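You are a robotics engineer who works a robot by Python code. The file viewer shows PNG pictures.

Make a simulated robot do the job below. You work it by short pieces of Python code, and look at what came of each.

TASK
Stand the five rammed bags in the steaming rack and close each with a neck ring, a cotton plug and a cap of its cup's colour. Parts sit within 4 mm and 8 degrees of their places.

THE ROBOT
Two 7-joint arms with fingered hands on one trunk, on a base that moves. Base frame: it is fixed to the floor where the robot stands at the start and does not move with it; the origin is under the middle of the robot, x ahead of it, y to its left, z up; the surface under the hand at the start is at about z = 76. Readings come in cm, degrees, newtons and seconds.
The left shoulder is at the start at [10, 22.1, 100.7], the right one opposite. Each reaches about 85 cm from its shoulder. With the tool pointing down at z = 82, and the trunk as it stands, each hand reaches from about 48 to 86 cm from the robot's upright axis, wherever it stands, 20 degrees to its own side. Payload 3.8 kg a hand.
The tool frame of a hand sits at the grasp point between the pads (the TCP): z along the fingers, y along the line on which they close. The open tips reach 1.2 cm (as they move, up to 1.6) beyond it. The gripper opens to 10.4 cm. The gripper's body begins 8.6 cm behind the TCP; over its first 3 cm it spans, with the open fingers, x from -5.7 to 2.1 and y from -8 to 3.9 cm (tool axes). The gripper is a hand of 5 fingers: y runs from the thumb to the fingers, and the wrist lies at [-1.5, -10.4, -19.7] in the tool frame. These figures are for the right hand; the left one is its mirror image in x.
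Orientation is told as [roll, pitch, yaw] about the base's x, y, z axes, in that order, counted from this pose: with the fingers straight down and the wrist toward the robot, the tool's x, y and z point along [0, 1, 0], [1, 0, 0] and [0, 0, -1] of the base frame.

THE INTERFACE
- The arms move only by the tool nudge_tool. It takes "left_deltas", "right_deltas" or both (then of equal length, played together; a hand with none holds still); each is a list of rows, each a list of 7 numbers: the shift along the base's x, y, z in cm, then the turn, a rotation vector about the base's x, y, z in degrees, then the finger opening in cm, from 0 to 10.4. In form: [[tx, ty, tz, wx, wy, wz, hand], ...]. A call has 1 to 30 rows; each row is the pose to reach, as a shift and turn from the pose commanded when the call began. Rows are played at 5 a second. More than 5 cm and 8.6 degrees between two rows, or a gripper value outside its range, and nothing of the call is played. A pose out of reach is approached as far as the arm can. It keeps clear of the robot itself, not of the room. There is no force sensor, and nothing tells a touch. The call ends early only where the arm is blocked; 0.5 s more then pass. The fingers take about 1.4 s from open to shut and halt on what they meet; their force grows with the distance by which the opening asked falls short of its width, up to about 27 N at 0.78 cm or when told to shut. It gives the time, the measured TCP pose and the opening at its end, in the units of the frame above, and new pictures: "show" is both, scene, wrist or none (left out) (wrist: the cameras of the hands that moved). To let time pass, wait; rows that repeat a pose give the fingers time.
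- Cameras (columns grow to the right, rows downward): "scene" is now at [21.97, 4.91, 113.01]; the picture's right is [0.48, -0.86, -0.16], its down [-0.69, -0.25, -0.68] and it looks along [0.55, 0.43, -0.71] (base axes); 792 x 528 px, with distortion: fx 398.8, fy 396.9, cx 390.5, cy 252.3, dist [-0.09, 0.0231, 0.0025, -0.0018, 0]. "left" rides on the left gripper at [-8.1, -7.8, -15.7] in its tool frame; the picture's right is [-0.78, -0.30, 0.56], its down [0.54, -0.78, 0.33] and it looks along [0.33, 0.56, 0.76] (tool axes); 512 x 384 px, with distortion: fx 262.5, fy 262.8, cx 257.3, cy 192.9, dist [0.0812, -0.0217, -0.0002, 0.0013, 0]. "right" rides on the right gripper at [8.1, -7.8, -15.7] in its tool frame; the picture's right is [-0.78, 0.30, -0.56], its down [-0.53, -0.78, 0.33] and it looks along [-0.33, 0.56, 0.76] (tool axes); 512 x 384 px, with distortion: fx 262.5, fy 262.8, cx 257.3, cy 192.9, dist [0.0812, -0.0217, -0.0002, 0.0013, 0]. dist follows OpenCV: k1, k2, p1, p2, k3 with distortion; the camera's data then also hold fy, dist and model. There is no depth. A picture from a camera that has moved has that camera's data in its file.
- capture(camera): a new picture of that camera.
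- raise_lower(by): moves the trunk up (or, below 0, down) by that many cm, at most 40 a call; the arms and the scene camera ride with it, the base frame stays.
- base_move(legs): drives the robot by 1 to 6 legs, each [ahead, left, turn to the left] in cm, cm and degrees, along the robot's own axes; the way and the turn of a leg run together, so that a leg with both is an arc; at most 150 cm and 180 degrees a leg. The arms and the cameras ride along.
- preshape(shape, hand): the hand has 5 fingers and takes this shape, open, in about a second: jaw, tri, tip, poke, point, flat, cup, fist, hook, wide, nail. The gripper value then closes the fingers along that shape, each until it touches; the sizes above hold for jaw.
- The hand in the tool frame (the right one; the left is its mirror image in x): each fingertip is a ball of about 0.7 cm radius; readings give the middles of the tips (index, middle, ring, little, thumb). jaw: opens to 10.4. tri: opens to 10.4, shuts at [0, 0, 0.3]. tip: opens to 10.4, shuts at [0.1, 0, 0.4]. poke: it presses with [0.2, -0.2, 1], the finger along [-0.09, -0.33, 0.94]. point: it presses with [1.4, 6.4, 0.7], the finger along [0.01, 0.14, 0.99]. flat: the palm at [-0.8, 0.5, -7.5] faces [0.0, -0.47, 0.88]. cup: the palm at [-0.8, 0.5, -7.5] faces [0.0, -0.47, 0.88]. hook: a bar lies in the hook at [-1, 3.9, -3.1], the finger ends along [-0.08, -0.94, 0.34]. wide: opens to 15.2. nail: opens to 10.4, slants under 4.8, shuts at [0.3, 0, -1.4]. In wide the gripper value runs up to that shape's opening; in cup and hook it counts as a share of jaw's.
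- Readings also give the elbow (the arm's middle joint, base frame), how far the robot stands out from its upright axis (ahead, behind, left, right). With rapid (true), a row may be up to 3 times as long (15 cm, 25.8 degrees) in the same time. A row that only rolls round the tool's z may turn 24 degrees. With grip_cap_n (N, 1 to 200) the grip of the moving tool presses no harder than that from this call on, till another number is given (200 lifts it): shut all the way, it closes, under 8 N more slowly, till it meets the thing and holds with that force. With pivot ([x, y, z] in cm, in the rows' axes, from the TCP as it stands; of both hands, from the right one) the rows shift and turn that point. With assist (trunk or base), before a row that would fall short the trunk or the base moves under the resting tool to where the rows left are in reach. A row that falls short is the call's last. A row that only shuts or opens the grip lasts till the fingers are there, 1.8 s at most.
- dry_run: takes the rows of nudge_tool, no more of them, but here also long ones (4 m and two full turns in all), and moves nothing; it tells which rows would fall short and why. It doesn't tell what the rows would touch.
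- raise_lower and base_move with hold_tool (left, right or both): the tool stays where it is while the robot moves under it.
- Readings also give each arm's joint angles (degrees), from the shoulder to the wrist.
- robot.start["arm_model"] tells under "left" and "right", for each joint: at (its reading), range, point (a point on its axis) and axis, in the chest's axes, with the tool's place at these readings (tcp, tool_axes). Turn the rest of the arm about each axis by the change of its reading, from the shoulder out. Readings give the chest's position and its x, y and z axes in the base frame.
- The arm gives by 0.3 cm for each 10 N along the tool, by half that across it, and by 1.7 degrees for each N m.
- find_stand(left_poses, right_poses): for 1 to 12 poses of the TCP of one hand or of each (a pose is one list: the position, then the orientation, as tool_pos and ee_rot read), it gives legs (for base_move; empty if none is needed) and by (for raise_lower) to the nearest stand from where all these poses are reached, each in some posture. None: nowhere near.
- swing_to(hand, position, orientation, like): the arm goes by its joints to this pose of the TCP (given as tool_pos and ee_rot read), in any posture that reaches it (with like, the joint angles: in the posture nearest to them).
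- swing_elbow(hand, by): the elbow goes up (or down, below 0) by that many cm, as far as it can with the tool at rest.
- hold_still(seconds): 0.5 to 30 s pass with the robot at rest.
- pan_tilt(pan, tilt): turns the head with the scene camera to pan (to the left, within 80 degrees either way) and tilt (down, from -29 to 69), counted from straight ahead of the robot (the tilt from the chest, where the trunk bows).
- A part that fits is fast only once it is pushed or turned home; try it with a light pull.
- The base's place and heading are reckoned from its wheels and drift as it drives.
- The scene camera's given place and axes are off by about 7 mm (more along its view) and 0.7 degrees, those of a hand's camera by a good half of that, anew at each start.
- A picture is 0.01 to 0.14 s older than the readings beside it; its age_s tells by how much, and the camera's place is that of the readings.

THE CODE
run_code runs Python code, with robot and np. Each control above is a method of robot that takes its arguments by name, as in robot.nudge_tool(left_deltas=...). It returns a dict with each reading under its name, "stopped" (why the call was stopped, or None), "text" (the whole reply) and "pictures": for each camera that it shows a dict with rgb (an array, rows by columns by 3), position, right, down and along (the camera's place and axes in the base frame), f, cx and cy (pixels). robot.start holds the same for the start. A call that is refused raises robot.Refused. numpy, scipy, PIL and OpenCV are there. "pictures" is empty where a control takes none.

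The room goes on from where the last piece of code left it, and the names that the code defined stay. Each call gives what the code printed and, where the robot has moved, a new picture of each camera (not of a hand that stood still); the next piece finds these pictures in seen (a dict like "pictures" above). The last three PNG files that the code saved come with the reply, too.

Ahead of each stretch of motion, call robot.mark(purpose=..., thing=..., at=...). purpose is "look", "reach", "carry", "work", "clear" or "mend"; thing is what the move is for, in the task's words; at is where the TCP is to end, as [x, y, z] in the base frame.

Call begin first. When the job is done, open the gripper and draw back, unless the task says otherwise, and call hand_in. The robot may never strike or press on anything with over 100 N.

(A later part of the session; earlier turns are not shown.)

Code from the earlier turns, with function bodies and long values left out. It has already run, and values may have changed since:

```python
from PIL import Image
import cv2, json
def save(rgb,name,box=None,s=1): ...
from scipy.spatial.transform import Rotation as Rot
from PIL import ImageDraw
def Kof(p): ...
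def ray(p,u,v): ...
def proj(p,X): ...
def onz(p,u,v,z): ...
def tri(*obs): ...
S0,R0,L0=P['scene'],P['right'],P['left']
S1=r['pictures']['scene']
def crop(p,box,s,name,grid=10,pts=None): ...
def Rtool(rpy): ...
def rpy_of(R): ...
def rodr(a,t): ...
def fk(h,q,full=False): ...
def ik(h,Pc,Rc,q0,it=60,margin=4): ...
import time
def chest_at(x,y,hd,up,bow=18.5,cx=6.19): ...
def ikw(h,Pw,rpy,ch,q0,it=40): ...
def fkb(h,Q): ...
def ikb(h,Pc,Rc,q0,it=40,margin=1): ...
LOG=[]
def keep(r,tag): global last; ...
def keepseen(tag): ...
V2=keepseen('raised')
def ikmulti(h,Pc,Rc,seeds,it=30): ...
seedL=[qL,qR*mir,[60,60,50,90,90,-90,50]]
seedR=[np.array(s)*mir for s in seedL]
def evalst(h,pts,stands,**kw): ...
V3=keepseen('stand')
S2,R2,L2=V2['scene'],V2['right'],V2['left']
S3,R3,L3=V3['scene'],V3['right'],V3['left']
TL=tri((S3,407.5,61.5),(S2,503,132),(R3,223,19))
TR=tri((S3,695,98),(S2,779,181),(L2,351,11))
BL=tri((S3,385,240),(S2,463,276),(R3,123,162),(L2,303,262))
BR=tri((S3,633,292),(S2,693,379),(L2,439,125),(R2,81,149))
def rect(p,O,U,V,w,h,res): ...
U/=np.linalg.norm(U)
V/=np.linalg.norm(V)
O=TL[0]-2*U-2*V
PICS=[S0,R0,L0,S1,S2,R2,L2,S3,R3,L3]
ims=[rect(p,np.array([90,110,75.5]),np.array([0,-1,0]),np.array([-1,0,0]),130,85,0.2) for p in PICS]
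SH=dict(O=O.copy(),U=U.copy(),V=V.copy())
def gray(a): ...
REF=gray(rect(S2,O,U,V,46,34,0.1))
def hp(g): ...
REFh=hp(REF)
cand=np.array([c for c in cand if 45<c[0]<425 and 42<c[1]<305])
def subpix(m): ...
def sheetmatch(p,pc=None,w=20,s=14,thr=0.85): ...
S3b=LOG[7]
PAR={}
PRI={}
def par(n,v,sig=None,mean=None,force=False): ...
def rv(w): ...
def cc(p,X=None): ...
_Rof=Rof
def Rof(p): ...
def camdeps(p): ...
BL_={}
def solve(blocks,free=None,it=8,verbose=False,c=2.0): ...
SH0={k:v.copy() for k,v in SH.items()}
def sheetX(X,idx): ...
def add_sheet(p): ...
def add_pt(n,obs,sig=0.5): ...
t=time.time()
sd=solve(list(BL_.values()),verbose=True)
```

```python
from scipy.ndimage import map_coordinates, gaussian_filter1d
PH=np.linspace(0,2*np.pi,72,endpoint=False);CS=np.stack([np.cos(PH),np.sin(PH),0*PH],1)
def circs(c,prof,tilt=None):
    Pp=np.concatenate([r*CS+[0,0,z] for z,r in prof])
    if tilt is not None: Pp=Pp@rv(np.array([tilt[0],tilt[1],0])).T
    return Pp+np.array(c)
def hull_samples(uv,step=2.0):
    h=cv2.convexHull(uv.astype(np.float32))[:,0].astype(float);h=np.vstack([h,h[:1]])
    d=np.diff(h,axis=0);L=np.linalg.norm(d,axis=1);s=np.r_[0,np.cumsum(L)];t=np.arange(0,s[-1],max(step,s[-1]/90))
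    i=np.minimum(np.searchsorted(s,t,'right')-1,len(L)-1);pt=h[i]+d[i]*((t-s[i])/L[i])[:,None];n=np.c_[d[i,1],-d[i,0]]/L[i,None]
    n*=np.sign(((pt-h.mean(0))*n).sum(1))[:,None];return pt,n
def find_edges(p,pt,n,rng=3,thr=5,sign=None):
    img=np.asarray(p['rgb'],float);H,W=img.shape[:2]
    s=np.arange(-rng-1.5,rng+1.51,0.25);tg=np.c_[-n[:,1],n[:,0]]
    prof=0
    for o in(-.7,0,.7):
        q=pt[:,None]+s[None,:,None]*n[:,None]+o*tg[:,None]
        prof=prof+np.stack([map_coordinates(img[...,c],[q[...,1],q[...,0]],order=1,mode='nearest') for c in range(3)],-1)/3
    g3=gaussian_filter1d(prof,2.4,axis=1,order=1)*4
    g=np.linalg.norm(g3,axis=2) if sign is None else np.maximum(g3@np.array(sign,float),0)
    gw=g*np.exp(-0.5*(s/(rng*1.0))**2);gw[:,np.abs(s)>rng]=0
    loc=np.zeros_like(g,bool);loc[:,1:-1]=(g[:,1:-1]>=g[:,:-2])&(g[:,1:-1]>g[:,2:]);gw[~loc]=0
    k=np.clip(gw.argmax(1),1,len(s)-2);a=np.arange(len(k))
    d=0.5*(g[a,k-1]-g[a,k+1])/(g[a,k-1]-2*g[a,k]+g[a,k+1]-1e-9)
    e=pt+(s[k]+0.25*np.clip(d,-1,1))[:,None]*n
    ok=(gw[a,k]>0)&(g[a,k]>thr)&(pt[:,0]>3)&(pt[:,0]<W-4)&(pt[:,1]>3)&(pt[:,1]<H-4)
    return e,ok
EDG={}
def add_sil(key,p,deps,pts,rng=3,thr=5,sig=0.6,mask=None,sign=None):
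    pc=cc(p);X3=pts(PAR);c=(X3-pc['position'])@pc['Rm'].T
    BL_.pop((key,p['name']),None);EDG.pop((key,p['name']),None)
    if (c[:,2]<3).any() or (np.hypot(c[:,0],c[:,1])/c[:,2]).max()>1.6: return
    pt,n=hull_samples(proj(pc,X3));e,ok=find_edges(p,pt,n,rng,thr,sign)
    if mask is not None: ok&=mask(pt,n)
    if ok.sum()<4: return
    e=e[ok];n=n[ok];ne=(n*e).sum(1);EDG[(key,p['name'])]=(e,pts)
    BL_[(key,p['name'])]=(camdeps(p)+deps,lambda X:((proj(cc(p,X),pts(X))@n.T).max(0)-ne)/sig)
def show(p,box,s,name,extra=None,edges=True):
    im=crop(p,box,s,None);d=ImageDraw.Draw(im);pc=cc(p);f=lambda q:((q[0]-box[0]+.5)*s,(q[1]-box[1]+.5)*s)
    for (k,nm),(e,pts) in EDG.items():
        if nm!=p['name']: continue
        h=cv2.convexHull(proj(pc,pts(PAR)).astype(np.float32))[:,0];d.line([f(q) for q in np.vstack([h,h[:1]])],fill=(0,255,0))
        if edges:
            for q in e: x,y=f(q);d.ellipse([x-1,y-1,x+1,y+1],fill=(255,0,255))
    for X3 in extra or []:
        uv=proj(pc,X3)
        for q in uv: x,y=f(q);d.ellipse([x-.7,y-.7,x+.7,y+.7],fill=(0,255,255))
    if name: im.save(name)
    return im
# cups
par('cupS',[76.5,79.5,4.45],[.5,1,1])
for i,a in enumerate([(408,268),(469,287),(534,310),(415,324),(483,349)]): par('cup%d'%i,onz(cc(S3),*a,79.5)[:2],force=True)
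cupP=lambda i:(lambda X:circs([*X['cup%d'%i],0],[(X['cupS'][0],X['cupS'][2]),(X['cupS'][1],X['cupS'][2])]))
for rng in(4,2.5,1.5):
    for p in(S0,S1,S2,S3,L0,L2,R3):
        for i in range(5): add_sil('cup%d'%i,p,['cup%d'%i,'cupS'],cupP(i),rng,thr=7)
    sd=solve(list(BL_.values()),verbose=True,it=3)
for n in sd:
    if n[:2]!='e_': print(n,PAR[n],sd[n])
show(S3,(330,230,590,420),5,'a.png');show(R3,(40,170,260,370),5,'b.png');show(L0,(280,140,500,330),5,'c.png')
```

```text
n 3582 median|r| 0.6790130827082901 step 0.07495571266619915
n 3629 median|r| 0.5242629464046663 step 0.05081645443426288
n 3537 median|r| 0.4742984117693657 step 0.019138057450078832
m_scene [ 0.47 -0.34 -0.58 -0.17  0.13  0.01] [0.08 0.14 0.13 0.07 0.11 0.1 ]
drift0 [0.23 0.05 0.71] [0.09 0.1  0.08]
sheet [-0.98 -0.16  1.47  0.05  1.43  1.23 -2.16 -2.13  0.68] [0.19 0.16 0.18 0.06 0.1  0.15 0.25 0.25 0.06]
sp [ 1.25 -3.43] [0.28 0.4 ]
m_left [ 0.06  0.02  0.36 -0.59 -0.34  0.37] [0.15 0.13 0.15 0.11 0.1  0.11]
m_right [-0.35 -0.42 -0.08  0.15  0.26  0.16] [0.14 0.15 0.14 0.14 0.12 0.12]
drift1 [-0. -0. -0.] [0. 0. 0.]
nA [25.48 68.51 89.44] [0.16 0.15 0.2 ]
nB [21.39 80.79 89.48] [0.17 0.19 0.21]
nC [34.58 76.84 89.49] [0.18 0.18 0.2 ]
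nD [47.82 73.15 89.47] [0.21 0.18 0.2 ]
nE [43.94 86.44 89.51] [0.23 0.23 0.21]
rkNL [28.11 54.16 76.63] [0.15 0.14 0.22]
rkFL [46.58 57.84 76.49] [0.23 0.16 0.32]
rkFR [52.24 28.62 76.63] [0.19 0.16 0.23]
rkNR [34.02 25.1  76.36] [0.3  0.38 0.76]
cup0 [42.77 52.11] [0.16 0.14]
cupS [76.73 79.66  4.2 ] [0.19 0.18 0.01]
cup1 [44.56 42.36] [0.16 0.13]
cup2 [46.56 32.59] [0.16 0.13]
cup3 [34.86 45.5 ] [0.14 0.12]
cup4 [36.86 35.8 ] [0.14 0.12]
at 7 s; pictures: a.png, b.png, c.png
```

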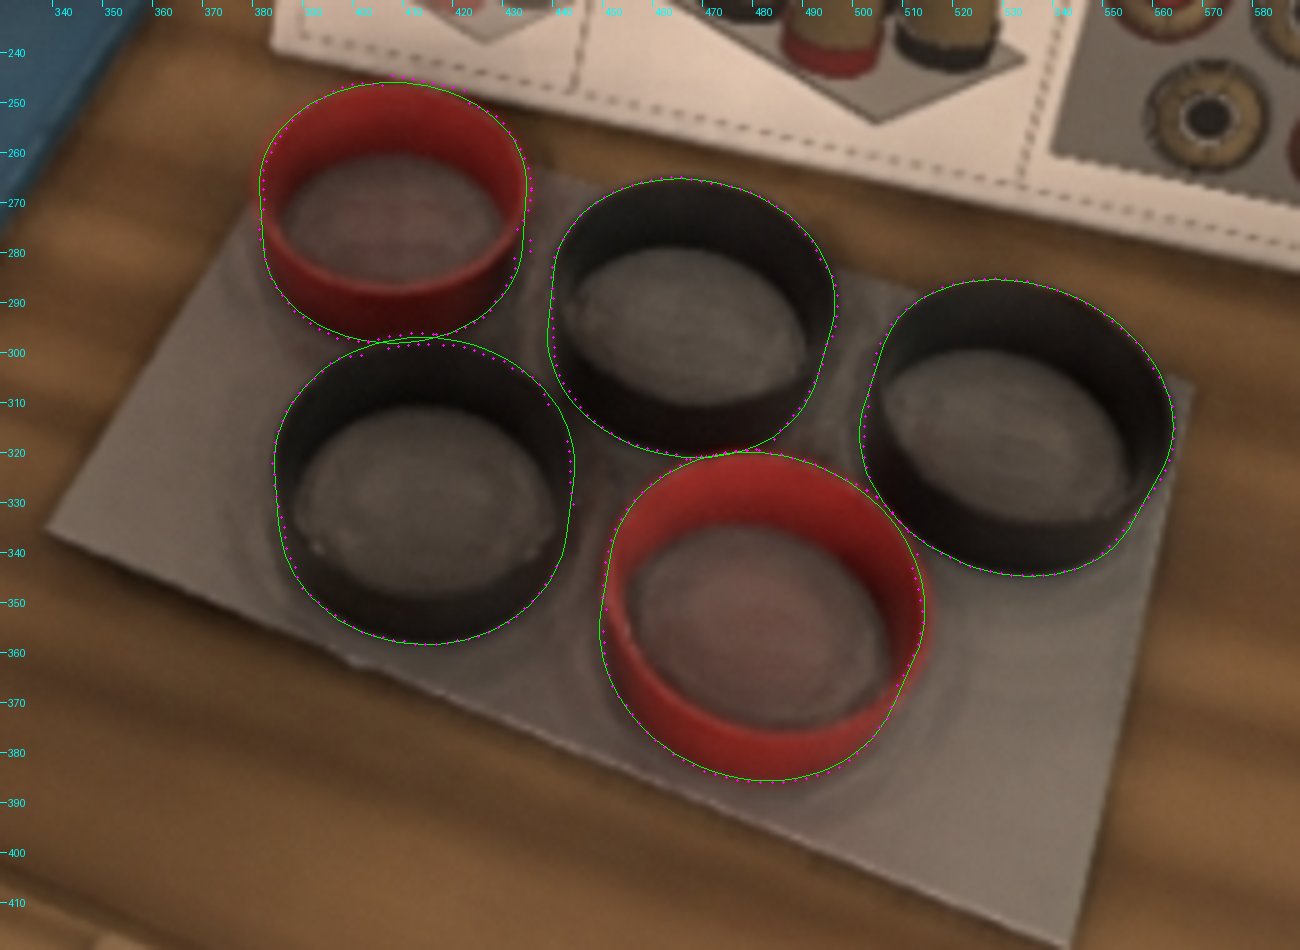

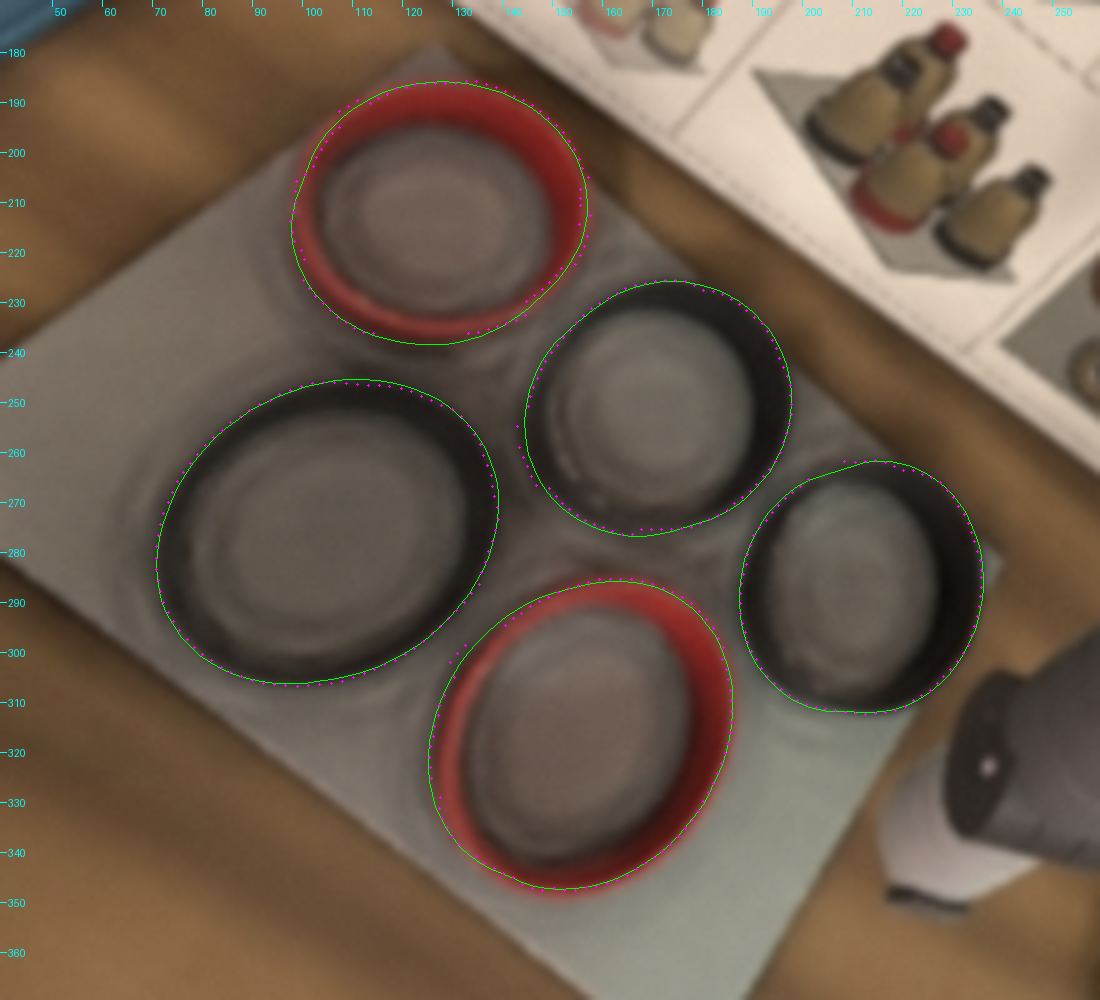

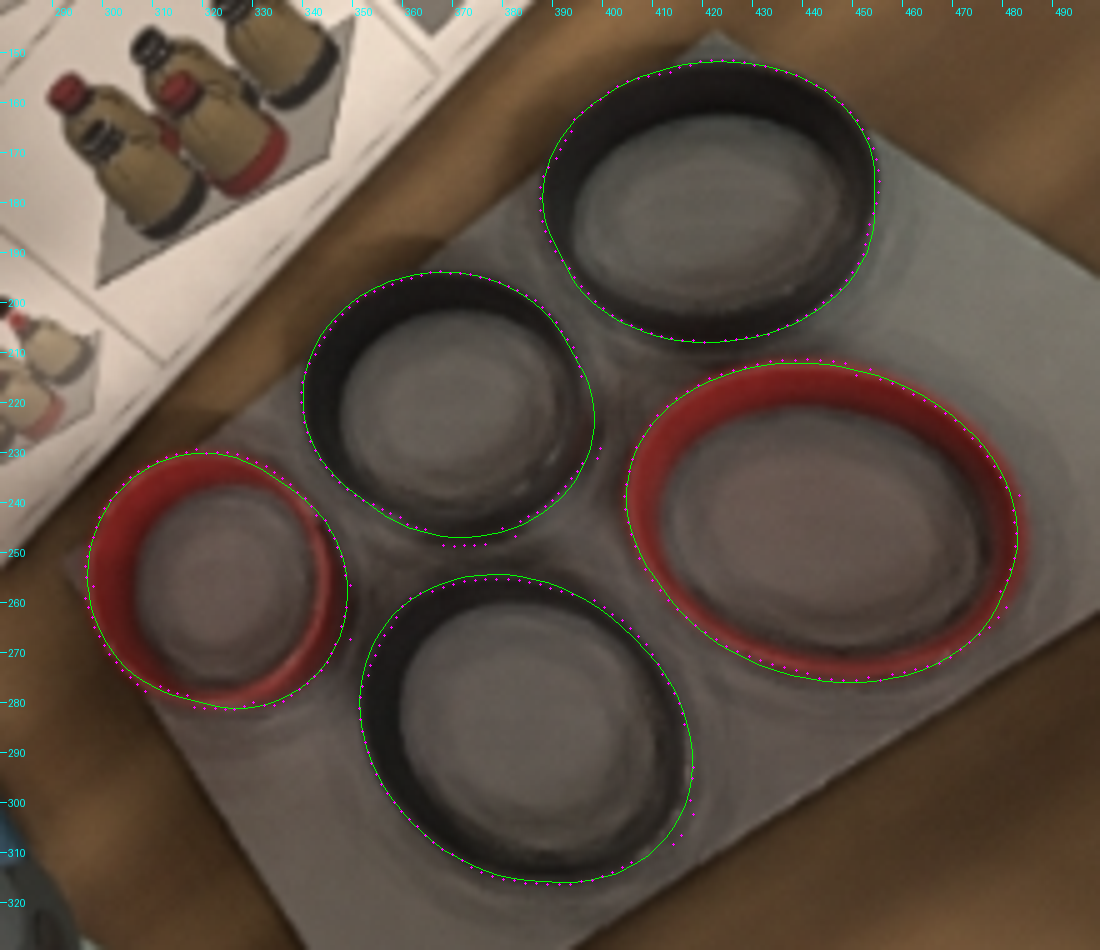

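```python
for p in(S0,S1,S2,S3,L0,L2,R3):
    for i in range(5): add_sil('cup%d'%i,p,['cup%d'%i,'cupS'],cupP(i),1.5,thr=7,sig=1.5)
# bags: depths below neck top
BZ=np.array([-13.0,-12.6,-11.8,-8,-5,-3.8,-2.8,-2.0,-1.6])
par('bagR',[3.0,3.4,3.6,3.6,3.5,3.25,2.8,2.0,1.4],0.5);par('neckS',[1.35,1.5],[.3,.3]);par('bagH',[0],0.5)
bagP=lambda n:(lambda X:circs(X[n],[(z+(X['bagH'][0] if z<-11 else 0),r) for z,r in zip(BZ,X['bagR'])]+[(0,X['neckS'][0])]))
neckP=lambda n:(lambda X:circs(X[n],[(0,X['neckS'][0]),(-X['neckS'][1],X['neckS'][0])]))
def lowmask(pc,c,zc):
    a=proj(pc,c)[0];b=proj(pc,np.array(c)+[0,0,zc])[0];d=b-a
    return lambda pt,n:((pt-a)@d>d@d)
for rng in(3,2,1.5):
    for p,ns in((S3,'ABCD'),(L3,'ABCDE'),(R3,'D'),(S1,'ACD')):
        for n in ns:
            add_sil('bag'+n,p,['n'+n,'bagR','bagH','neckS'],bagP('n'+n),rng,thr=6,sig=1.5,mask=lowmask(cc(p),PAR['n'+n],-4))
            add_sil('neck'+n,p,['n'+n,'neckS'],neckP('n'+n),min(rng,2),thr=6,sig=1.0,sign=[-.3,-.6,-.75])
    sd=solve(list(BL_.values()),verbose=True,it=2)
for n in sd:
    if n[:2]!='e_': print(n,PAR[n],sd[n])
show(S3,(120,120,380,370),5,'a.png');show(L3,(295,65,512,280),6,'b.png')
```

```text
n 4569 median|r| 0.21002847573909852 step 0.06975808190714324
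n 4543 median|r| 0.2062615869659036 step 0.13964468633724064
n 4542 median|r| 0.20697136887952183 step 0.10550531938653844
m_scene [ 0.44 -0.36 -0.6  -0.17  0.06 -0.04] [0.08 0.15 0.13 0.09 0.11 0.11]
drift0 [ 0.23 -0.04  0.69] [0.09 0.1  0.08]
sheet [-0.81 -0.2   1.39  0.04  1.39  1.14 -1.85 -1.82  0.65] [0.19 0.17 0.19 0.08 0.11 0.15 0.27 0.27 0.06]
sp [ 1.18 -3.37] [0.29 0.41]
m_left [-0.   -0.04  0.33 -0.57 -0.31  0.33] [0.16 0.14 0.15 0.12 0.11 0.12]
m_right [-0.32 -0.26 -0.09 -0.03  0.19  0.06] [0.15 0.15 0.15 0.14 0.12 0.13]
drift1 [-0.  0. -0.] [0. 0. 0.]
nA [25.48 68.53 89.44] [0.15 0.14 0.2 ]
nB [21.45 80.85 89.45] [0.17 0.17 0.21]
nC [34.67 76.91 89.46] [0.18 0.17 0.2 ]
nD [47.95 73.19 89.41] [0.2  0.17 0.2 ]
nE [44.17 86.63 89.37] [0.23 0.2  0.22]
rkNL [28.18 54.16 76.55] [0.15 0.15 0.23]
rkFL [46.7  57.85 76.4 ] [0.23 0.17 0.33]
rkFR [52.37 28.54 76.5 ] [0.2  0.16 0.24]
rkNR [34.03 24.97 76.37] [0.31 0.4  0.78]
cup0 [42.9  52.13] [0.16 0.14]
cupS [76.62 79.57  4.2 ] [0.2  0.2  0.01]
cup1 [44.68 42.32] [0.16 0.14]
cup2 [46.66 32.52] [0.16 0.14]
cup3 [34.95 45.49] [0.14 0.13]
cup4 [36.93 35.75] [0.14 0.13]
bagR [2.88 3.39 3.55 3.56 3.52 3.3  2.8  2.   1.4 ] [0.19 0.04 0.02 0.1  0.02 0.05 0.5  0.5  0.5 ]
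bagH [0.26] [0.08]
neckS [1.28 1.52] [0.01 0.04]
at 7 s; pictures: a.png, b.png
```

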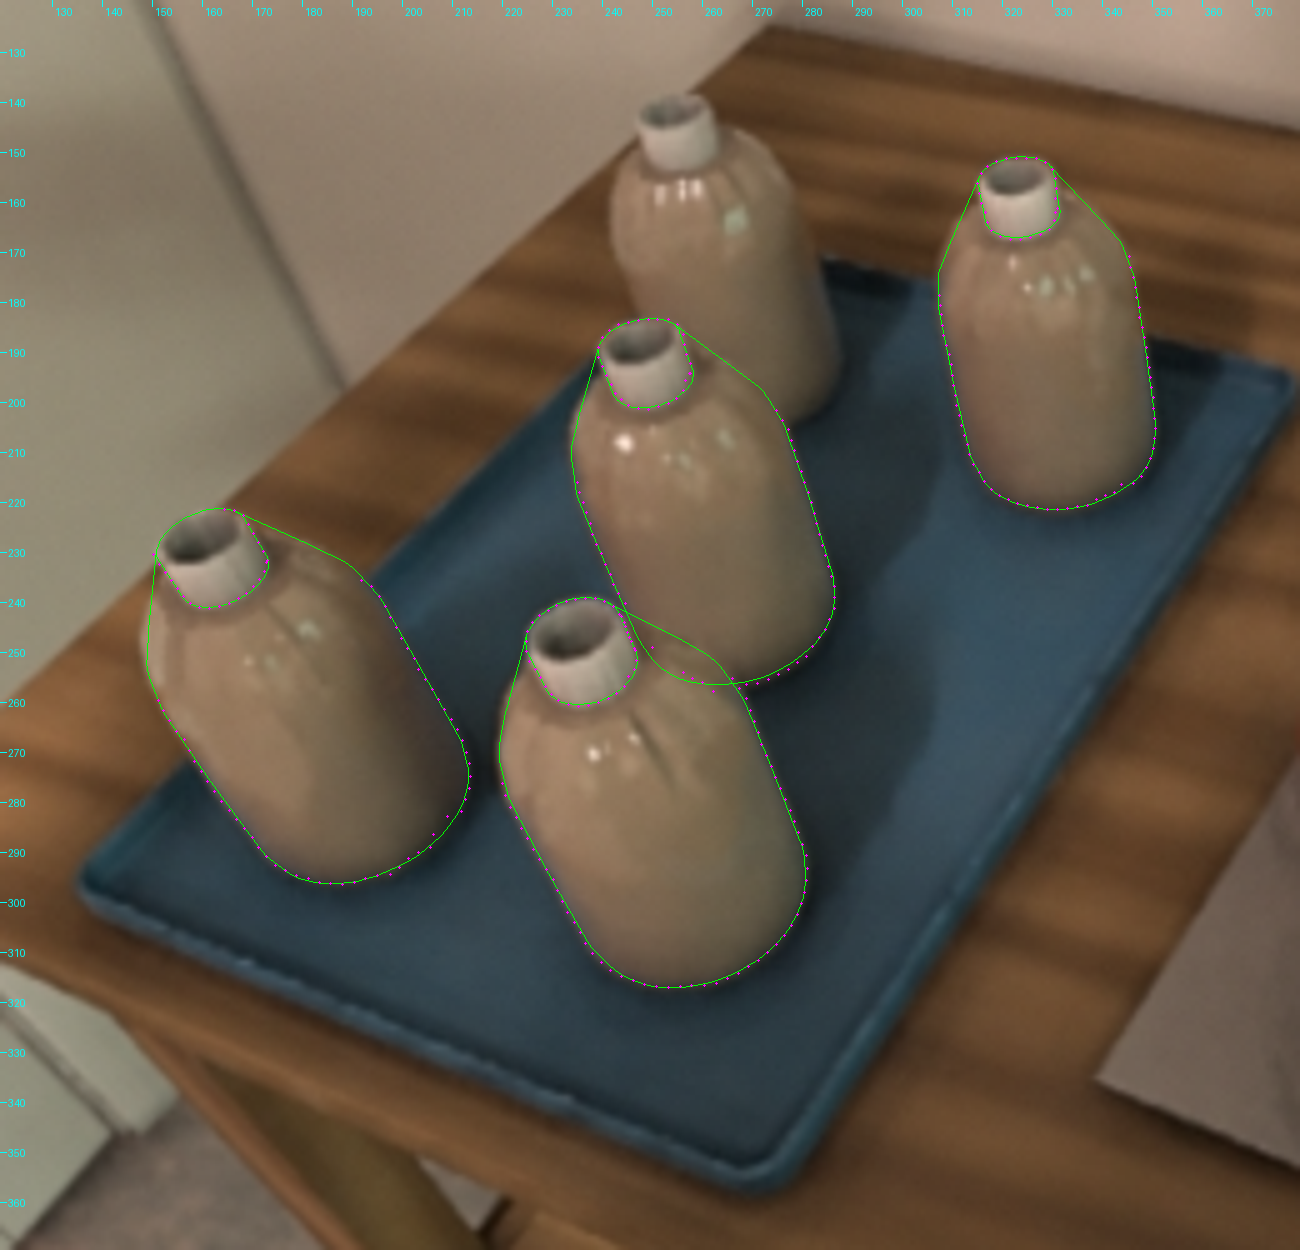

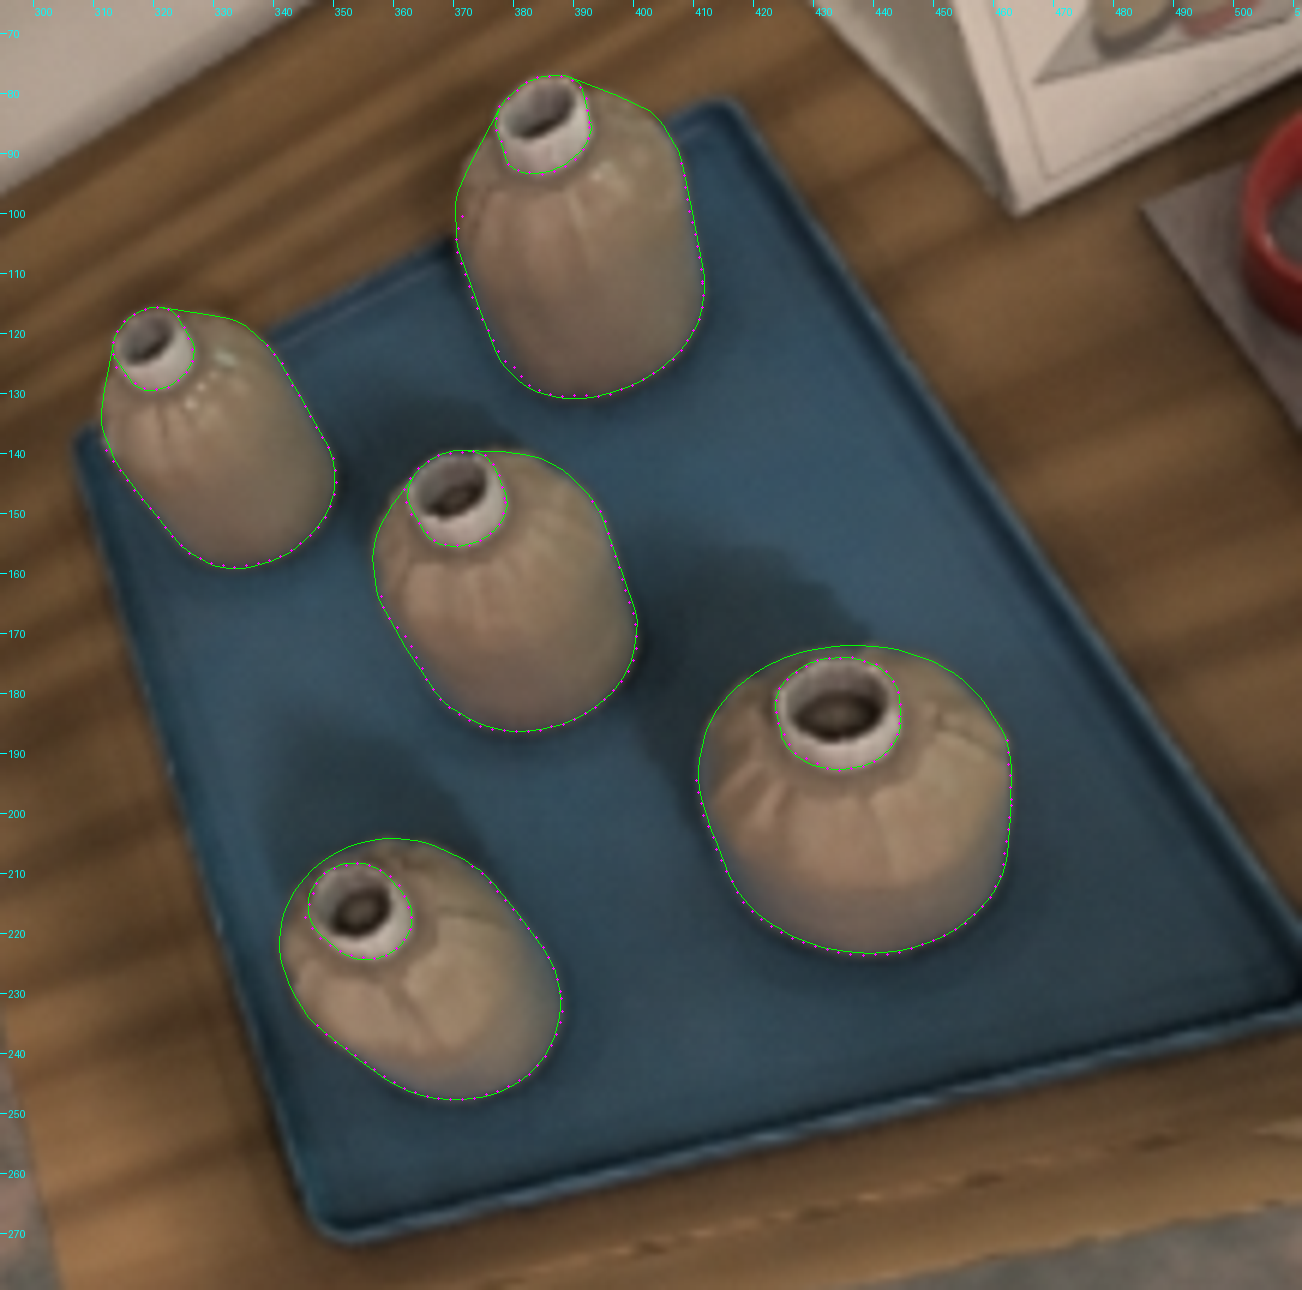

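```python
par('trayZ',[76.5],0.5)
par('ringS',[2.15,0.3,1.6,2.5],[.5,.1,.5,.8])  # flange r, flange h, top r, height
par('plugS',[1.05,2.7],[.4,.8]);par('capS',[1.9,1.4],[.4,.8])
def ringprof(X): s=X['ringS'];return [(0,s[0]),(s[1],s[0]),(s[3],s[2])]
def plugprof(X): s=X['plugS'];return [(0,s[0]-.25),(.25,s[0]),(s[1]-.25,s[0]),(s[1],s[0]-.25)]
def capprof(X): s=X['capS'];return [(0,s[0]),(s[1],s[0])]
PROF=dict(ring=ringprof,plug=plugprof,cap=capprof)
r0=cc(R0)
init={'ring':[(165,84),(215,99),(158,163),(214,222),(257,183)],'plug':[(197,73),(241,108),(213,143),(116,154),(246,278)],'cap':[(258,138),(176,130),(210,182),(116,207),(172,233)]}
for k in init:
    for i,a in enumerate(init[k]): par(k+str(i),onz(r0,*a,77.3 if k!='plug' else 77.9)[:2],force=True)
trayP=lambda k,i:(lambda X:circs([*X[k+str(i)],X['trayZ'][0]],PROF[k](X)))
hidden={('S0','ring4'),('R0','ring4'),('R3','ring0'),('R3','ring1'),('R3','plug0'),('R3','plug1'),('R3','plug3'),('R3','cap1'),('R3','plug2'),('R3','ring2')}
def flangemask(pc,c):
    a=proj(pc,c)[0];b=proj(pc,np.array(c)+[0,0,2.5])[0];d=(b-a)/np.linalg.norm(b-a)
    return lambda pt,n:np.abs(n@d+0.25)>0.3
def fitparts(p,rng,which=None,sig=1.2):
    for k in init:
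        for i in range(5):
            n=k+str(i)
            if (p['name'],n) in hidden or (which is not None and n not in which): continue
            add_sil(n,p,[n,k+'S','trayZ'],trayP(k,i),rng,thr=8,sig=sig,mask=flangemask(cc(p),[*PAR[n],76.5]) if k=='ring' else None,sign=[0,0,-1] if k=='plug' else [.5,.85,0])
for rng in(3.5,2.5,1.5):
    for p in(S0,R0,R2,S3,L0,L2,R3,S2): fitparts(p,rng)
    sd=solve(list(BL_.values()),verbose=True,it=2)
for n in sd:
    if n[:2]!='e_': print(n,PAR[n],sd[n])
show(S0,(470,120,780,380),4.5,'a.png');show(R0,(80,50,290,300),5,'b.png')
```

```text
n 7206 median|r| 0.19733928870811232 step 0.18636090266430017
n 7128 median|r| 0.1755401078521288 step 0.13463443863122904
n 7126 median|r| 0.1757232206823005 step 0.1071322496544783
m_scene [ 0.42 -0.35 -0.62 -0.18  0.05 -0.02] [0.08 0.14 0.12 0.07 0.11 0.1 ]
drift0 [ 0.23 -0.01  0.69] [0.08 0.09 0.06]
sheet [-0.85 -0.21  1.44  0.02  1.37  1.12 -1.91 -1.88  0.65] [0.18 0.16 0.17 0.07 0.1  0.15 0.24 0.24 0.05]
sp [ 1.14 -3.32] [0.28 0.39]
m_left [-0.02 -0.06  0.3  -0.55 -0.35  0.31] [0.15 0.13 0.14 0.11 0.1  0.11]
m_right [-0.36 -0.25 -0.12 -0.05  0.19  0.04] [0.13 0.13 0.13 0.11 0.1  0.12]
drift1 [-0.  0. -0.] [0. 0. 0.]
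nA [25.46 68.52 89.47] [0.15 0.13 0.18]
nB [21.43 80.84 89.47] [0.16 0.16 0.19]
nC [34.65 76.89 89.49] [0.17 0.16 0.18]
nD [47.92 73.18 89.44] [0.19 0.16 0.18]
nE [44.14 86.61 89.4 ] [0.21 0.19 0.2 ]
rkNL [28.17 54.16 76.58] [0.14 0.14 0.21]
rkFL [46.67 57.84 76.45] [0.22 0.16 0.32]
rkFR [52.33 28.54 76.55] [0.18 0.16 0.22]
rkNR [34.01 24.99 76.4 ] [0.3  0.39 0.77]
cup0 [42.87 52.12] [0.15 0.14]
cupS [76.66 79.62  4.2 ] [0.18 0.17 0.01]
cup1 [44.65 42.32] [0.15 0.13]
cup2 [46.63 32.53] [0.15 0.14]
cup3 [34.92 45.49] [0.13 0.12]
cup4 [36.9  35.75] [0.13 0.12]
bagR [2.85 3.41 3.54 3.56 3.52 3.3  2.8  2.   1.4 ] [0.16 0.04 0.02 0.1  0.02 0.05 0.5  0.5  0.5 ]
bagH [0.29] [0.08]
neckS [1.28 1.53] [0.01 0.04]
ring0 [73.39 15.97] [0.21 0.2 ]
ringS [2.05 0.09 1.49 2.43] [0.02 0.08 0.04 0.05]
trayZ [76.33] [0.18]
ring1 [77.98  8.22] [0.23 0.21]
ring2 [59.95  9.63] [0.18 0.17]
ring3 [56.49 -2.08] [0.19 0.18]
plug0 [79.98 13.27] [0.23 0.21]
plugS [0.93 2.43] [0.01 0.04]
plug1 [80.26  3.21] [0.24 0.22]
plug2 [68.85  4.48] [0.21 0.2 ]
plug3 [57.1  14.52] [0.17 0.16]
plug4 [ 50.92 -10.31] [0.19 0.19]
cap0 [77.08 -2.66] [0.23 0.23]
capS [1.85 1.33] [0.01 0.03]
cap1 [66.78 10.46] [0.2  0.19]
cap2 [62.2   1.46] [0.19 0.19]
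cap3 [51.08 10.54] [0.16 0.16]
cap4 [51.59  2.79] [0.17 0.17]
ring4 [67.68 -6.14] [0.22 0.22]
at 7 s; pictures: a.png, b.png
```

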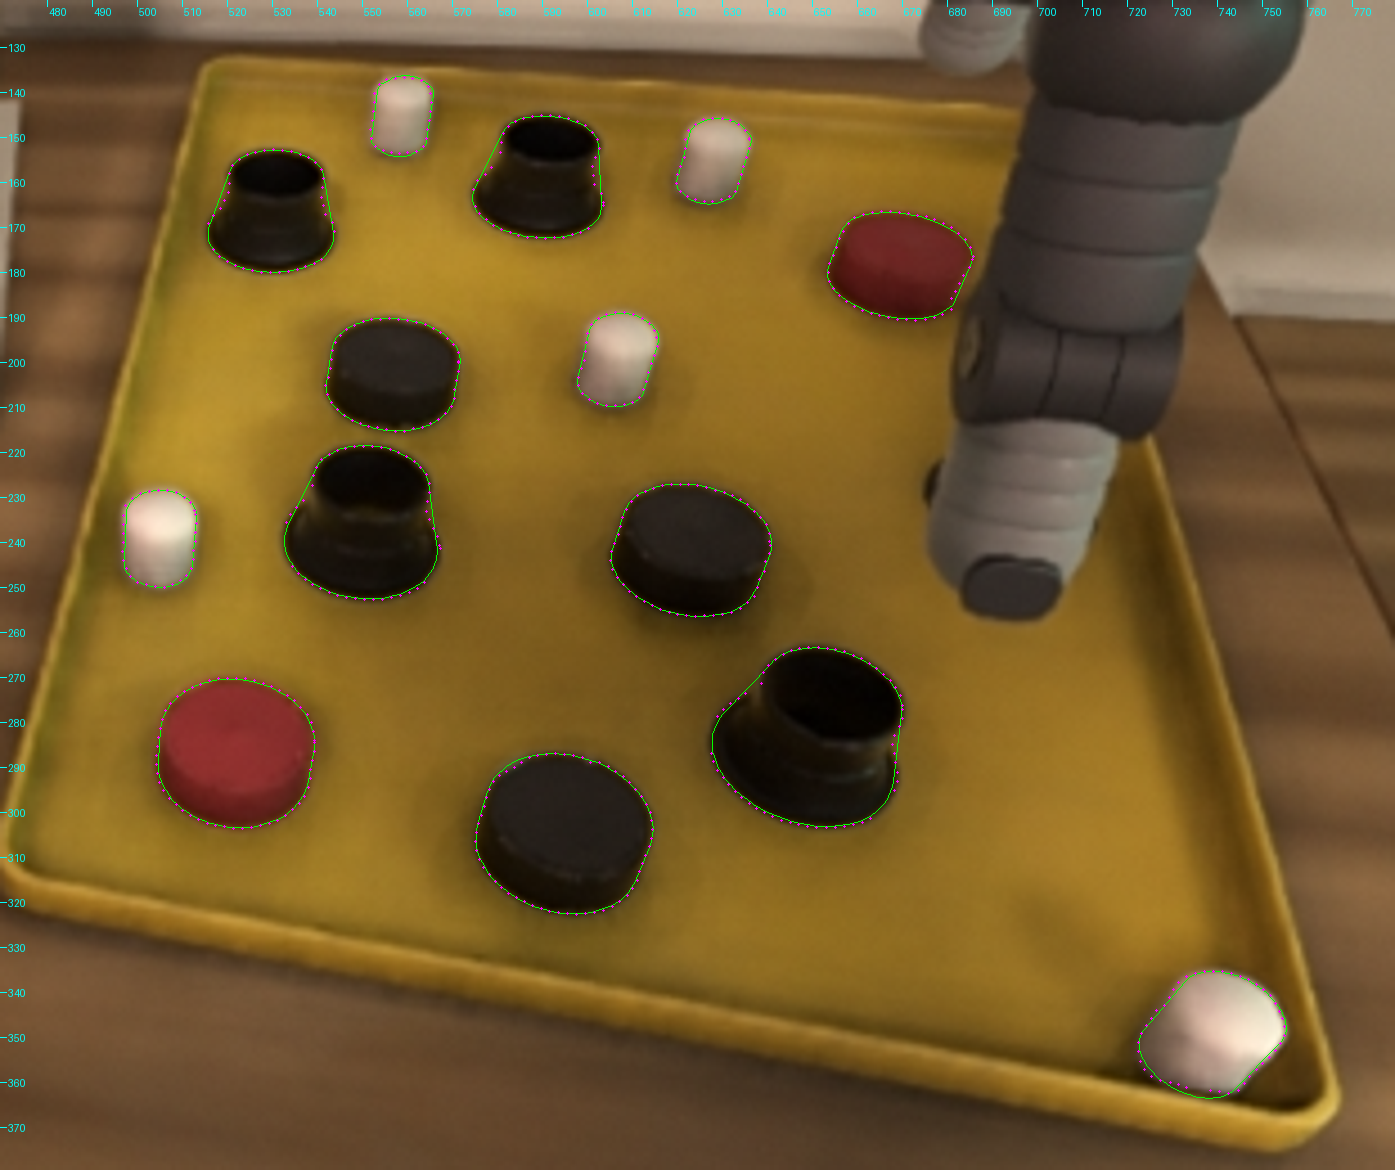

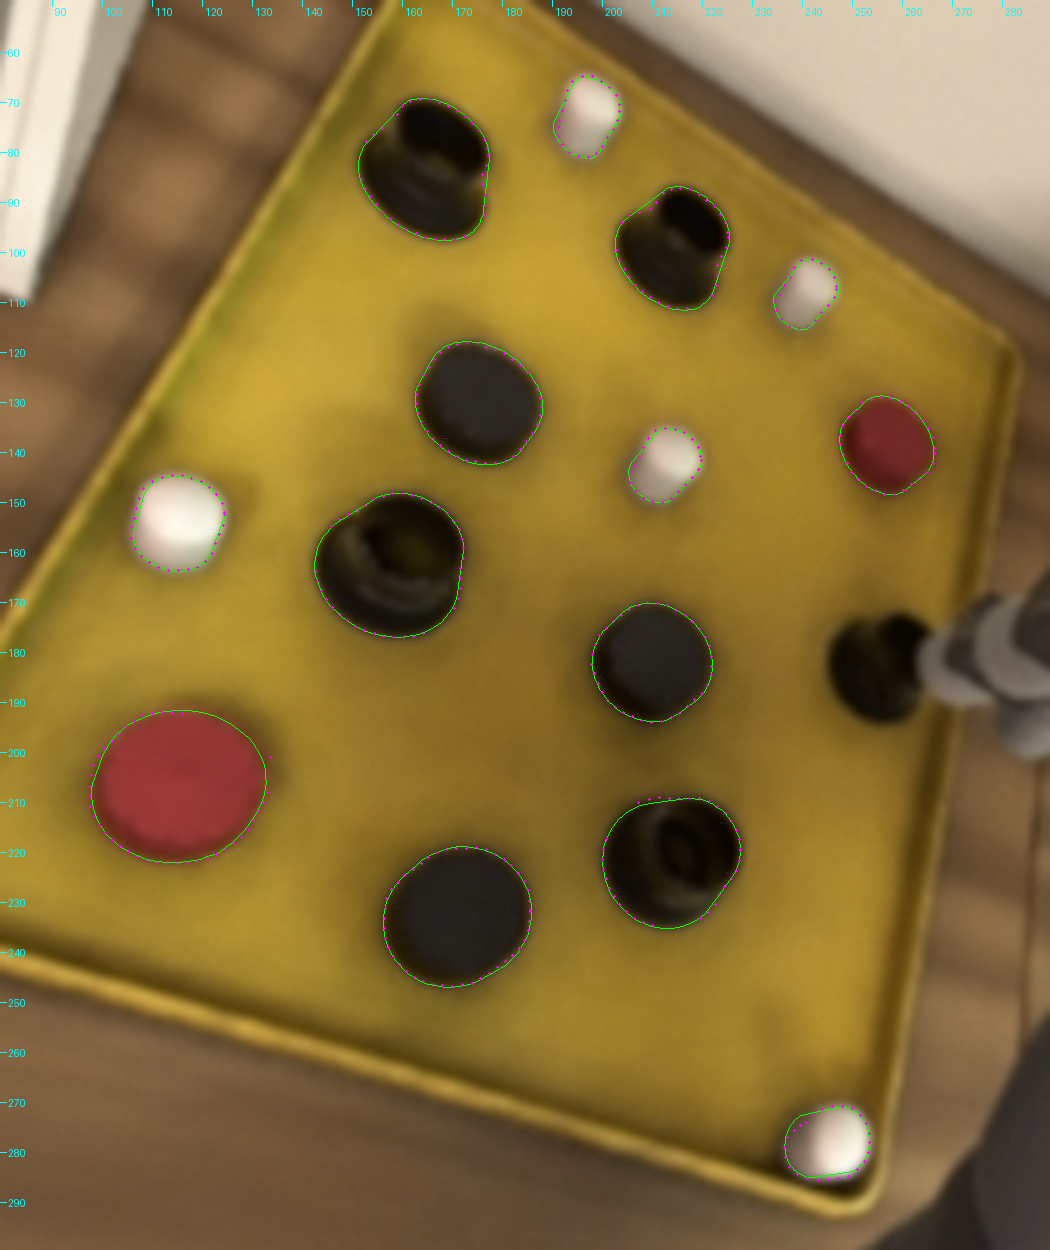

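```python
def chest(r=None):
    r=r or last;return np.array(r['chest position']),np.array(r['chest axes']).T
def table(h,pts,yaws,names):
    c,A=chest();Pc=[];Rc=[]
    for p in pts:
        for y in yaws: Pc.append(A.T@(np.array(p)-c));Rc.append(A.T@Rtool([0,0,y]))
    Q,s,_=ikmulti(h,np.array(Pc),np.array(Rc),seedL if h=='left' else seedR,40)
    print(h,'      ',' '.join('%4d'%y for y in yaws))
    for n,row in zip(names,s.reshape(len(pts),-1)): print('%-11s'%n,' '.join('%4d'%round(v) for v in row))
Y=[-75,-60,-45,-30,-15,0,15,30,45,60,75,90]
table('left',[PAR['n'+n] for n in 'ABCDE']+[[*PAR['cup%d'%i],91] for i in range(5)],Y,list('ABCDE')+['cup%d'%i for i in range(5)])
nm=[k+str(i) for k in init for i in range(5)]
table('right',[[*PAR[n],77.8] for n in nm]+[[*PAR['cup%d'%i],92] for i in range(5)],Y,nm+['cup%d'%i for i in range(5)])
```

```text
left         -75  -60  -45  -30  -15    0   15   30   45   60   75   90
A             32   38   41   34   27   22   17   14   13   14   17   18
B             21   28   39   38   48   41   35   30   27   26   27   23
C             20   29   39   46   49   50   45   41   36   31   27   25
D             -4   -2    9   41   44   47   47   43   38   32   28   26
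E             -8   -6   -5   -3   -1   32   46   49   46   41   35   31
cup0          34   38   41   43   41   37   35   32   30   26   23   21
cup1          37   41   43   44   41   38   34   32   29   26   23   20
cup2          33   36   38   39   39   37   34   28   21   16    9    4
cup3          38   35   28   23   19   16   16   18   21   24   22   21
cup4          40   35   30   25   22   22   23   26   27   25   21  -10
right         -75  -60  -45  -30  -15    0   15   30   45   60   75   90
ring0         -2   11   41   40   39   42   33    0  -10   29   -1   -4
ring1         -3   -2   11   35   42   33    2   -9  -19   -3   -5   -6
ring2         23   27   33   27   23   22   28   29   -2   33   46   45
ring3         24   30   25   20   19   22   34   33   21   41   61   46
ring4         34   38   34   32   34   38    6   -9  -19   46   24   -1
plug0         -6   -4   -2   -1   12   22   -2   -9  -18   -4   -6   -8
plug1         -4   -3   -1   10   26   11   -5  -14  -22   -5   -7   -8
plug2         30   36   36   33   32   36   30   -2  -12   47   38    0
plug3         21   24   29   28   23   20   22   32   15   29   37   47
plug4         27   29   25   17   16   23   31   31   24   36   41   50
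cap0          -2   10   37   45   45   19   -4  -14  -24   -3   -5   -7
cap1          27   32   37   33   30   31   39   15   -7   36   49   38
cap2          26   32   30   26   24   28   36    4  -10   41   51   41
cap3          19   21   25   22   16   13   15   24   16   31   34   47
cap4          20   23   24   17   13   14   19   27   31   28   44   51
cup0          -7   -6    3   10   16   22   28   33   38   40   15   16
cup1          11   16   19   23   26   31   37   36   36   37   12   18
cup2          15   18   20   22   25   27   24   23   24   27   12   18
cup3           7   10   13   17   22   28   33   30   28   28   31   11
cup4          17   19   21   23   25   20   16   13   13   14   17   10
at 7 s; pictures: none, as the robot has not moved
```

```python
CMD={}
def reset_cmd(h,r=None):
    r=r or last;CMD[h]=dict(p=np.array(r[h+'_tool_pos'],float),R=Rtool(r[h+'_ee_rot']),g=10.4)
def wp(p,yaw=None,g=None,v=20,rad=5,rp=(0,0)): return dict(p=np.array(p,float),yaw=yaw,g=g,v=v,rad=rad,rp=rp)
def path(h,W,acc=35,nmin=1):
    c=CMD[h];e0=rpy_of(c['R']);K=0.55
    pts=[np.r_[c['p'],e0*K,c['g']]];vs=[]
    for w in W:
        pr=pts[-1];pts.append(np.r_[w['p'],w['rp'][0]*K,w['rp'][1]*K,pr[5] if w['yaw'] is None else w['yaw']*K,pr[6] if w['g'] is None else w['g']]);vs.append(w['v'])
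    pts=np.array(pts);ln=lambda d:np.maximum(np.linalg.norm(d[...,:3],axis=-1),np.linalg.norm(d[...,3:6],axis=-1))
    D=[pts[0]];Vv=[vs[0]];cur=pts[0]
    for i in range(1,len(pts)):
        if i<len(pts)-1:
            la,lb=ln(pts[i]-pts[i-1]),ln(pts[i+1]-pts[i]);ra=min(W[i-1]['rad'],la*(.5 if i>1 else .9));rb=min(W[i-1]['rad'],lb*(.5 if i<len(pts)-2 else .7))
            a=pts[i]+(pts[i-1]-pts[i])*ra/max(la,1e-6);b=pts[i]+(pts[i+1]-pts[i])*rb/max(lb,1e-6)
        else: a=pts[i];b=None
        for t in np.linspace(0,1,60)[1:]: D.append(cur+(a-cur)*t);Vv.append(vs[i-1])
        if b is not None:
            for t in np.linspace(0,1,30)[1:]: D.append((1-t)**2*a+2*t*(1-t)*pts[i]+t*t*b);Vv.append(min(vs[i-1]*(1-t)+vs[i]*t,np.sqrt(acc*1.5*max(min(ra,rb),.3))))
            cur=b
    D=np.array(D);v=np.array(Vv,float);ds=np.maximum(ln(np.diff(D,axis=0)),1e-7);v[0]=v[-1]=0.5
    for i in range(1,len(v)): v[i]=min(v[i],np.sqrt(v[i-1]**2+2*acc*ds[i-1]))
    for i in range(len(v)-2,-1,-1): v[i]=min(v[i],np.sqrt(v[i+1]**2+2*acc*ds[i]))
    T=np.r_[0,np.cumsum(2*ds/(v[1:]+v[:-1]))];n=max(nmin,int(np.ceil(T[-1]/0.2)))
    S=np.stack([np.interp(np.arange(1,n+1)*T[-1]/n,T,D[:,j]) for j in range(7)],1);S[-1]=D[-1]
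    return [(s[:3],Rtool(s[3:6]/K),float(np.clip(s[6],0,10.4))) for s in S]
def torows(h,poses):
    c=CMD[h];return [[*map(float,p-c['p']),*map(float,Rot.from_matrix(R@c['R'].T).as_rotvec(degrees=True)),g] for p,R,g in poses]
NP=[0]
def play(left=None,right=None,show='none',tag='',quiet=False,**kw):
    seq={h:list(s) for h,s in(('left',left),('right',right)) if s}
    n=max(map(len,seq.values()))
    for s in seq.values(): s+=[s[-1]]*(n-len(s))
    for i in range(0,n,30):
        a={h+'_deltas':torows(h,s[i:i+30]) for h,s in seq.items()}
        r=robot.nudge_tool(**a,show=show if i+30>=n else 'none',**kw);keep(r,tag)
        for h,s in seq.items():
            p,R,g=s[i:i+30][-1];CMD[h]=dict(p=p.copy(),R=R,g=g)
        if r['stopped']: print('STOPPED',r['stopped']);print(r['text']);raise RuntimeError('stopped')
    if not quiet:
        for h in seq: rep(h)
    return r
def rep(h):
    r=last;print(h,'t',r['time'],'pos',r[h+'_tool_pos'],'err',np.array(r[h+'_tool_pos'])-CMD[h]['p'],'rot',r[h+'_ee_rot'],'gap',r[h+'_finger_gap'],'q',r[h+'_joint angles'],'chest z',r['chest position'][2]);print('   tips',r[h+'_fingertips'])
def dry(h,poses):
    for i in range(0,len(poses),30): print(robot.dry_run(**{h+'_deltas':torows(h,poses[i:i+30])})['text'])
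def snap(*cams):
    out=[]
    for c in cams:
        r=robot.capture(camera=c);p=r['pictures'][c];NP[0]+=1
        p['cam']=c;p['name']='%s%d'%(c[0].upper(),100+NP[0]);p['stand']=1;p['rd']={a:b for a,b in last.items() if a not in('pictures','text')};p['cmd']={h:dict(v) for h,v in CMD.items()};LOG.append(p);out.append(p)
    return out if len(out)>1 else out[0]
robot.mark(purpose="reach",thing="the first rammed bag",at=[*map(float,PAR['nD'][:2]),93.0])
r=keep(robot.preshape(shape='tri',hand='left'),'');r=keep(robot.preshape(shape='tri',hand='right'),'');print(r['text'])
reset_cmd('left');reset_cmd('right')
pl=path('left',[wp([*(PAR['nD'][:2]+[-3,0]),102],-12,6),wp([*PAR['nD'][:2],93],-12,5.5,v=12)])
pr=path('right',[wp([50,12,105],10,8),wp([54,0,97],10,6)])
print(len(pl),len(pr));dry('left',pl);dry('right',pr)
```

```text
time: 9.2
left_tool_pos: [9.77, 79.67, 120.98]
left_ee_rot: [0.0, -0.2, 24.6]
left_finger_gap: 10.23
left_shape: tri
left_fingertips: [[-0.78, 5.86, 0.3], [0.96, 5.93, 0.43], [2.51, -0.67, -5.51], [3.6, -0.78, -6.14], [0.04, -5.98, 0.21]]
left_joint angles: [22.8, 82.7, 41.5, 104.3, 87.9, -109.7, 9.9]
left_elbow: [-17.78, 71.34, 113.32]
right_tool_pos: [39.13, 40.61, 110.31]
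right_ee_rot: [0.0, 0.2, 24.9]
right_finger_gap: 10.21
right_shape: tri
right_fingertips: [[0.79, 5.81, 0.24], [-0.84, 5.93, 0.4], [-2.59, -0.62, -4.91], [-3.71, -0.94, -5.52], [0.01, -5.93, 0.16]]
right_joint angles: [109.9, 27.8, -74.7, 110.9, -110.0, 100.2, -101.8]
right_elbow: [39.19, 4.78, 120.88]
trunk travel left (down, up): [-22.3, 23.4]
robot x, y, heading: [-3.22, 21.55, 24.7]
stands out: [54.2, 36.6, 57.2, 39.4]
chest position: [-2.24, 22.04, 115.04]
chest axes: [[0.8986, 0.4146, -0.1437], [-0.4189, 0.908, -0.0001], [0.1304, 0.0603, 0.9896]]
head pan, tilt: [11.9, 40.1]
17 15
every row is in reach
left fingertips at the last pose, as now bent (base frame): [[53.3, 71.2, 92.7], [53.8, 72.9, 92.6], [47.7, 75.8, 98.5], [47.8, 76.9, 99.1], [42.0, 74.5, 92.8]]
every row is in reach
right fingertips at the last pose, as now bent (base frame): [[59.5, 1.8, 96.8], [59.9, 0.1, 96.7], [53.7, -2.6, 102.0], [53.7, -3.8, 102.7], [48.1, -1.1, 96.9]]
at 9 s; pictures: scene
```

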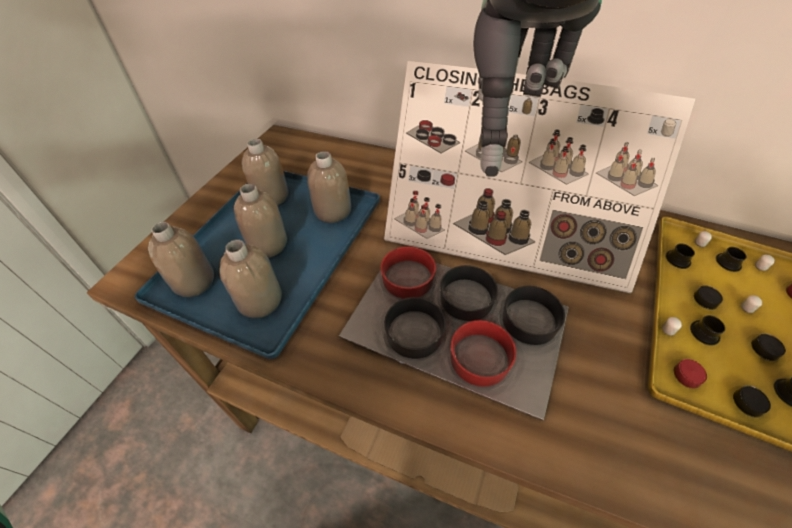

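```python
pr=path('right',[wp([52,4,103],15,7,rad=12),wp([*PAR['ring3'],83.5],15,5.5,v=14)])
robot.mark(purpose="reach",thing="the first rammed bag",at=[*map(float,PAR['nD'][:2]),93.0])
r=play(left=pl,right=pr)
S4,L4,R4=snap('scene','left','right')
show(L4,(0,0,512,384),2.5,'a.png',extra=[neckP('nD')(PAR)]+[cupP(i)(PAR) for i in range(5)])
show(R4,(0,0,512,384),2.5,'b.png',extra=[trayP(k,i)(PAR) for k in init for i in range(5)])
```

```text
left t 14.1 pos [47.82, 73.27, 92.9] err [-0.1   0.09 -0.1 ] rot [0.3, -0.2, -11.7] gap 5.53 q [-62.4, 142.0, 50.2, 61.5, 137.2, -40.9, -33.4] chest z 114.67
   tips [[-0.94, 3.44, 0.39], [0.85, 3.43, 0.33], [2.51, -0.67, -5.51], [3.74, -0.76, -6.21], [0.04, -3.57, 0.31]]
right t 14.1 pos [56.46, -2.01, 83.78] err [-0.03  0.07  0.28] rot [0.3, -0.2, 14.9] gap 5.62 q [77.6, 99.6, -89.7, 113.9, -119.6, 38.1, -139.8] chest z 114.67
   tips [[0.95, 3.56, 0.38], [-0.8, 3.56, 0.34], [-2.49, -0.64, -5.53], [-3.76, -0.81, -6.09], [-0.03, -3.61, 0.23]]
at 14 s; pictures: scene, right, left, a.png, b.png
```

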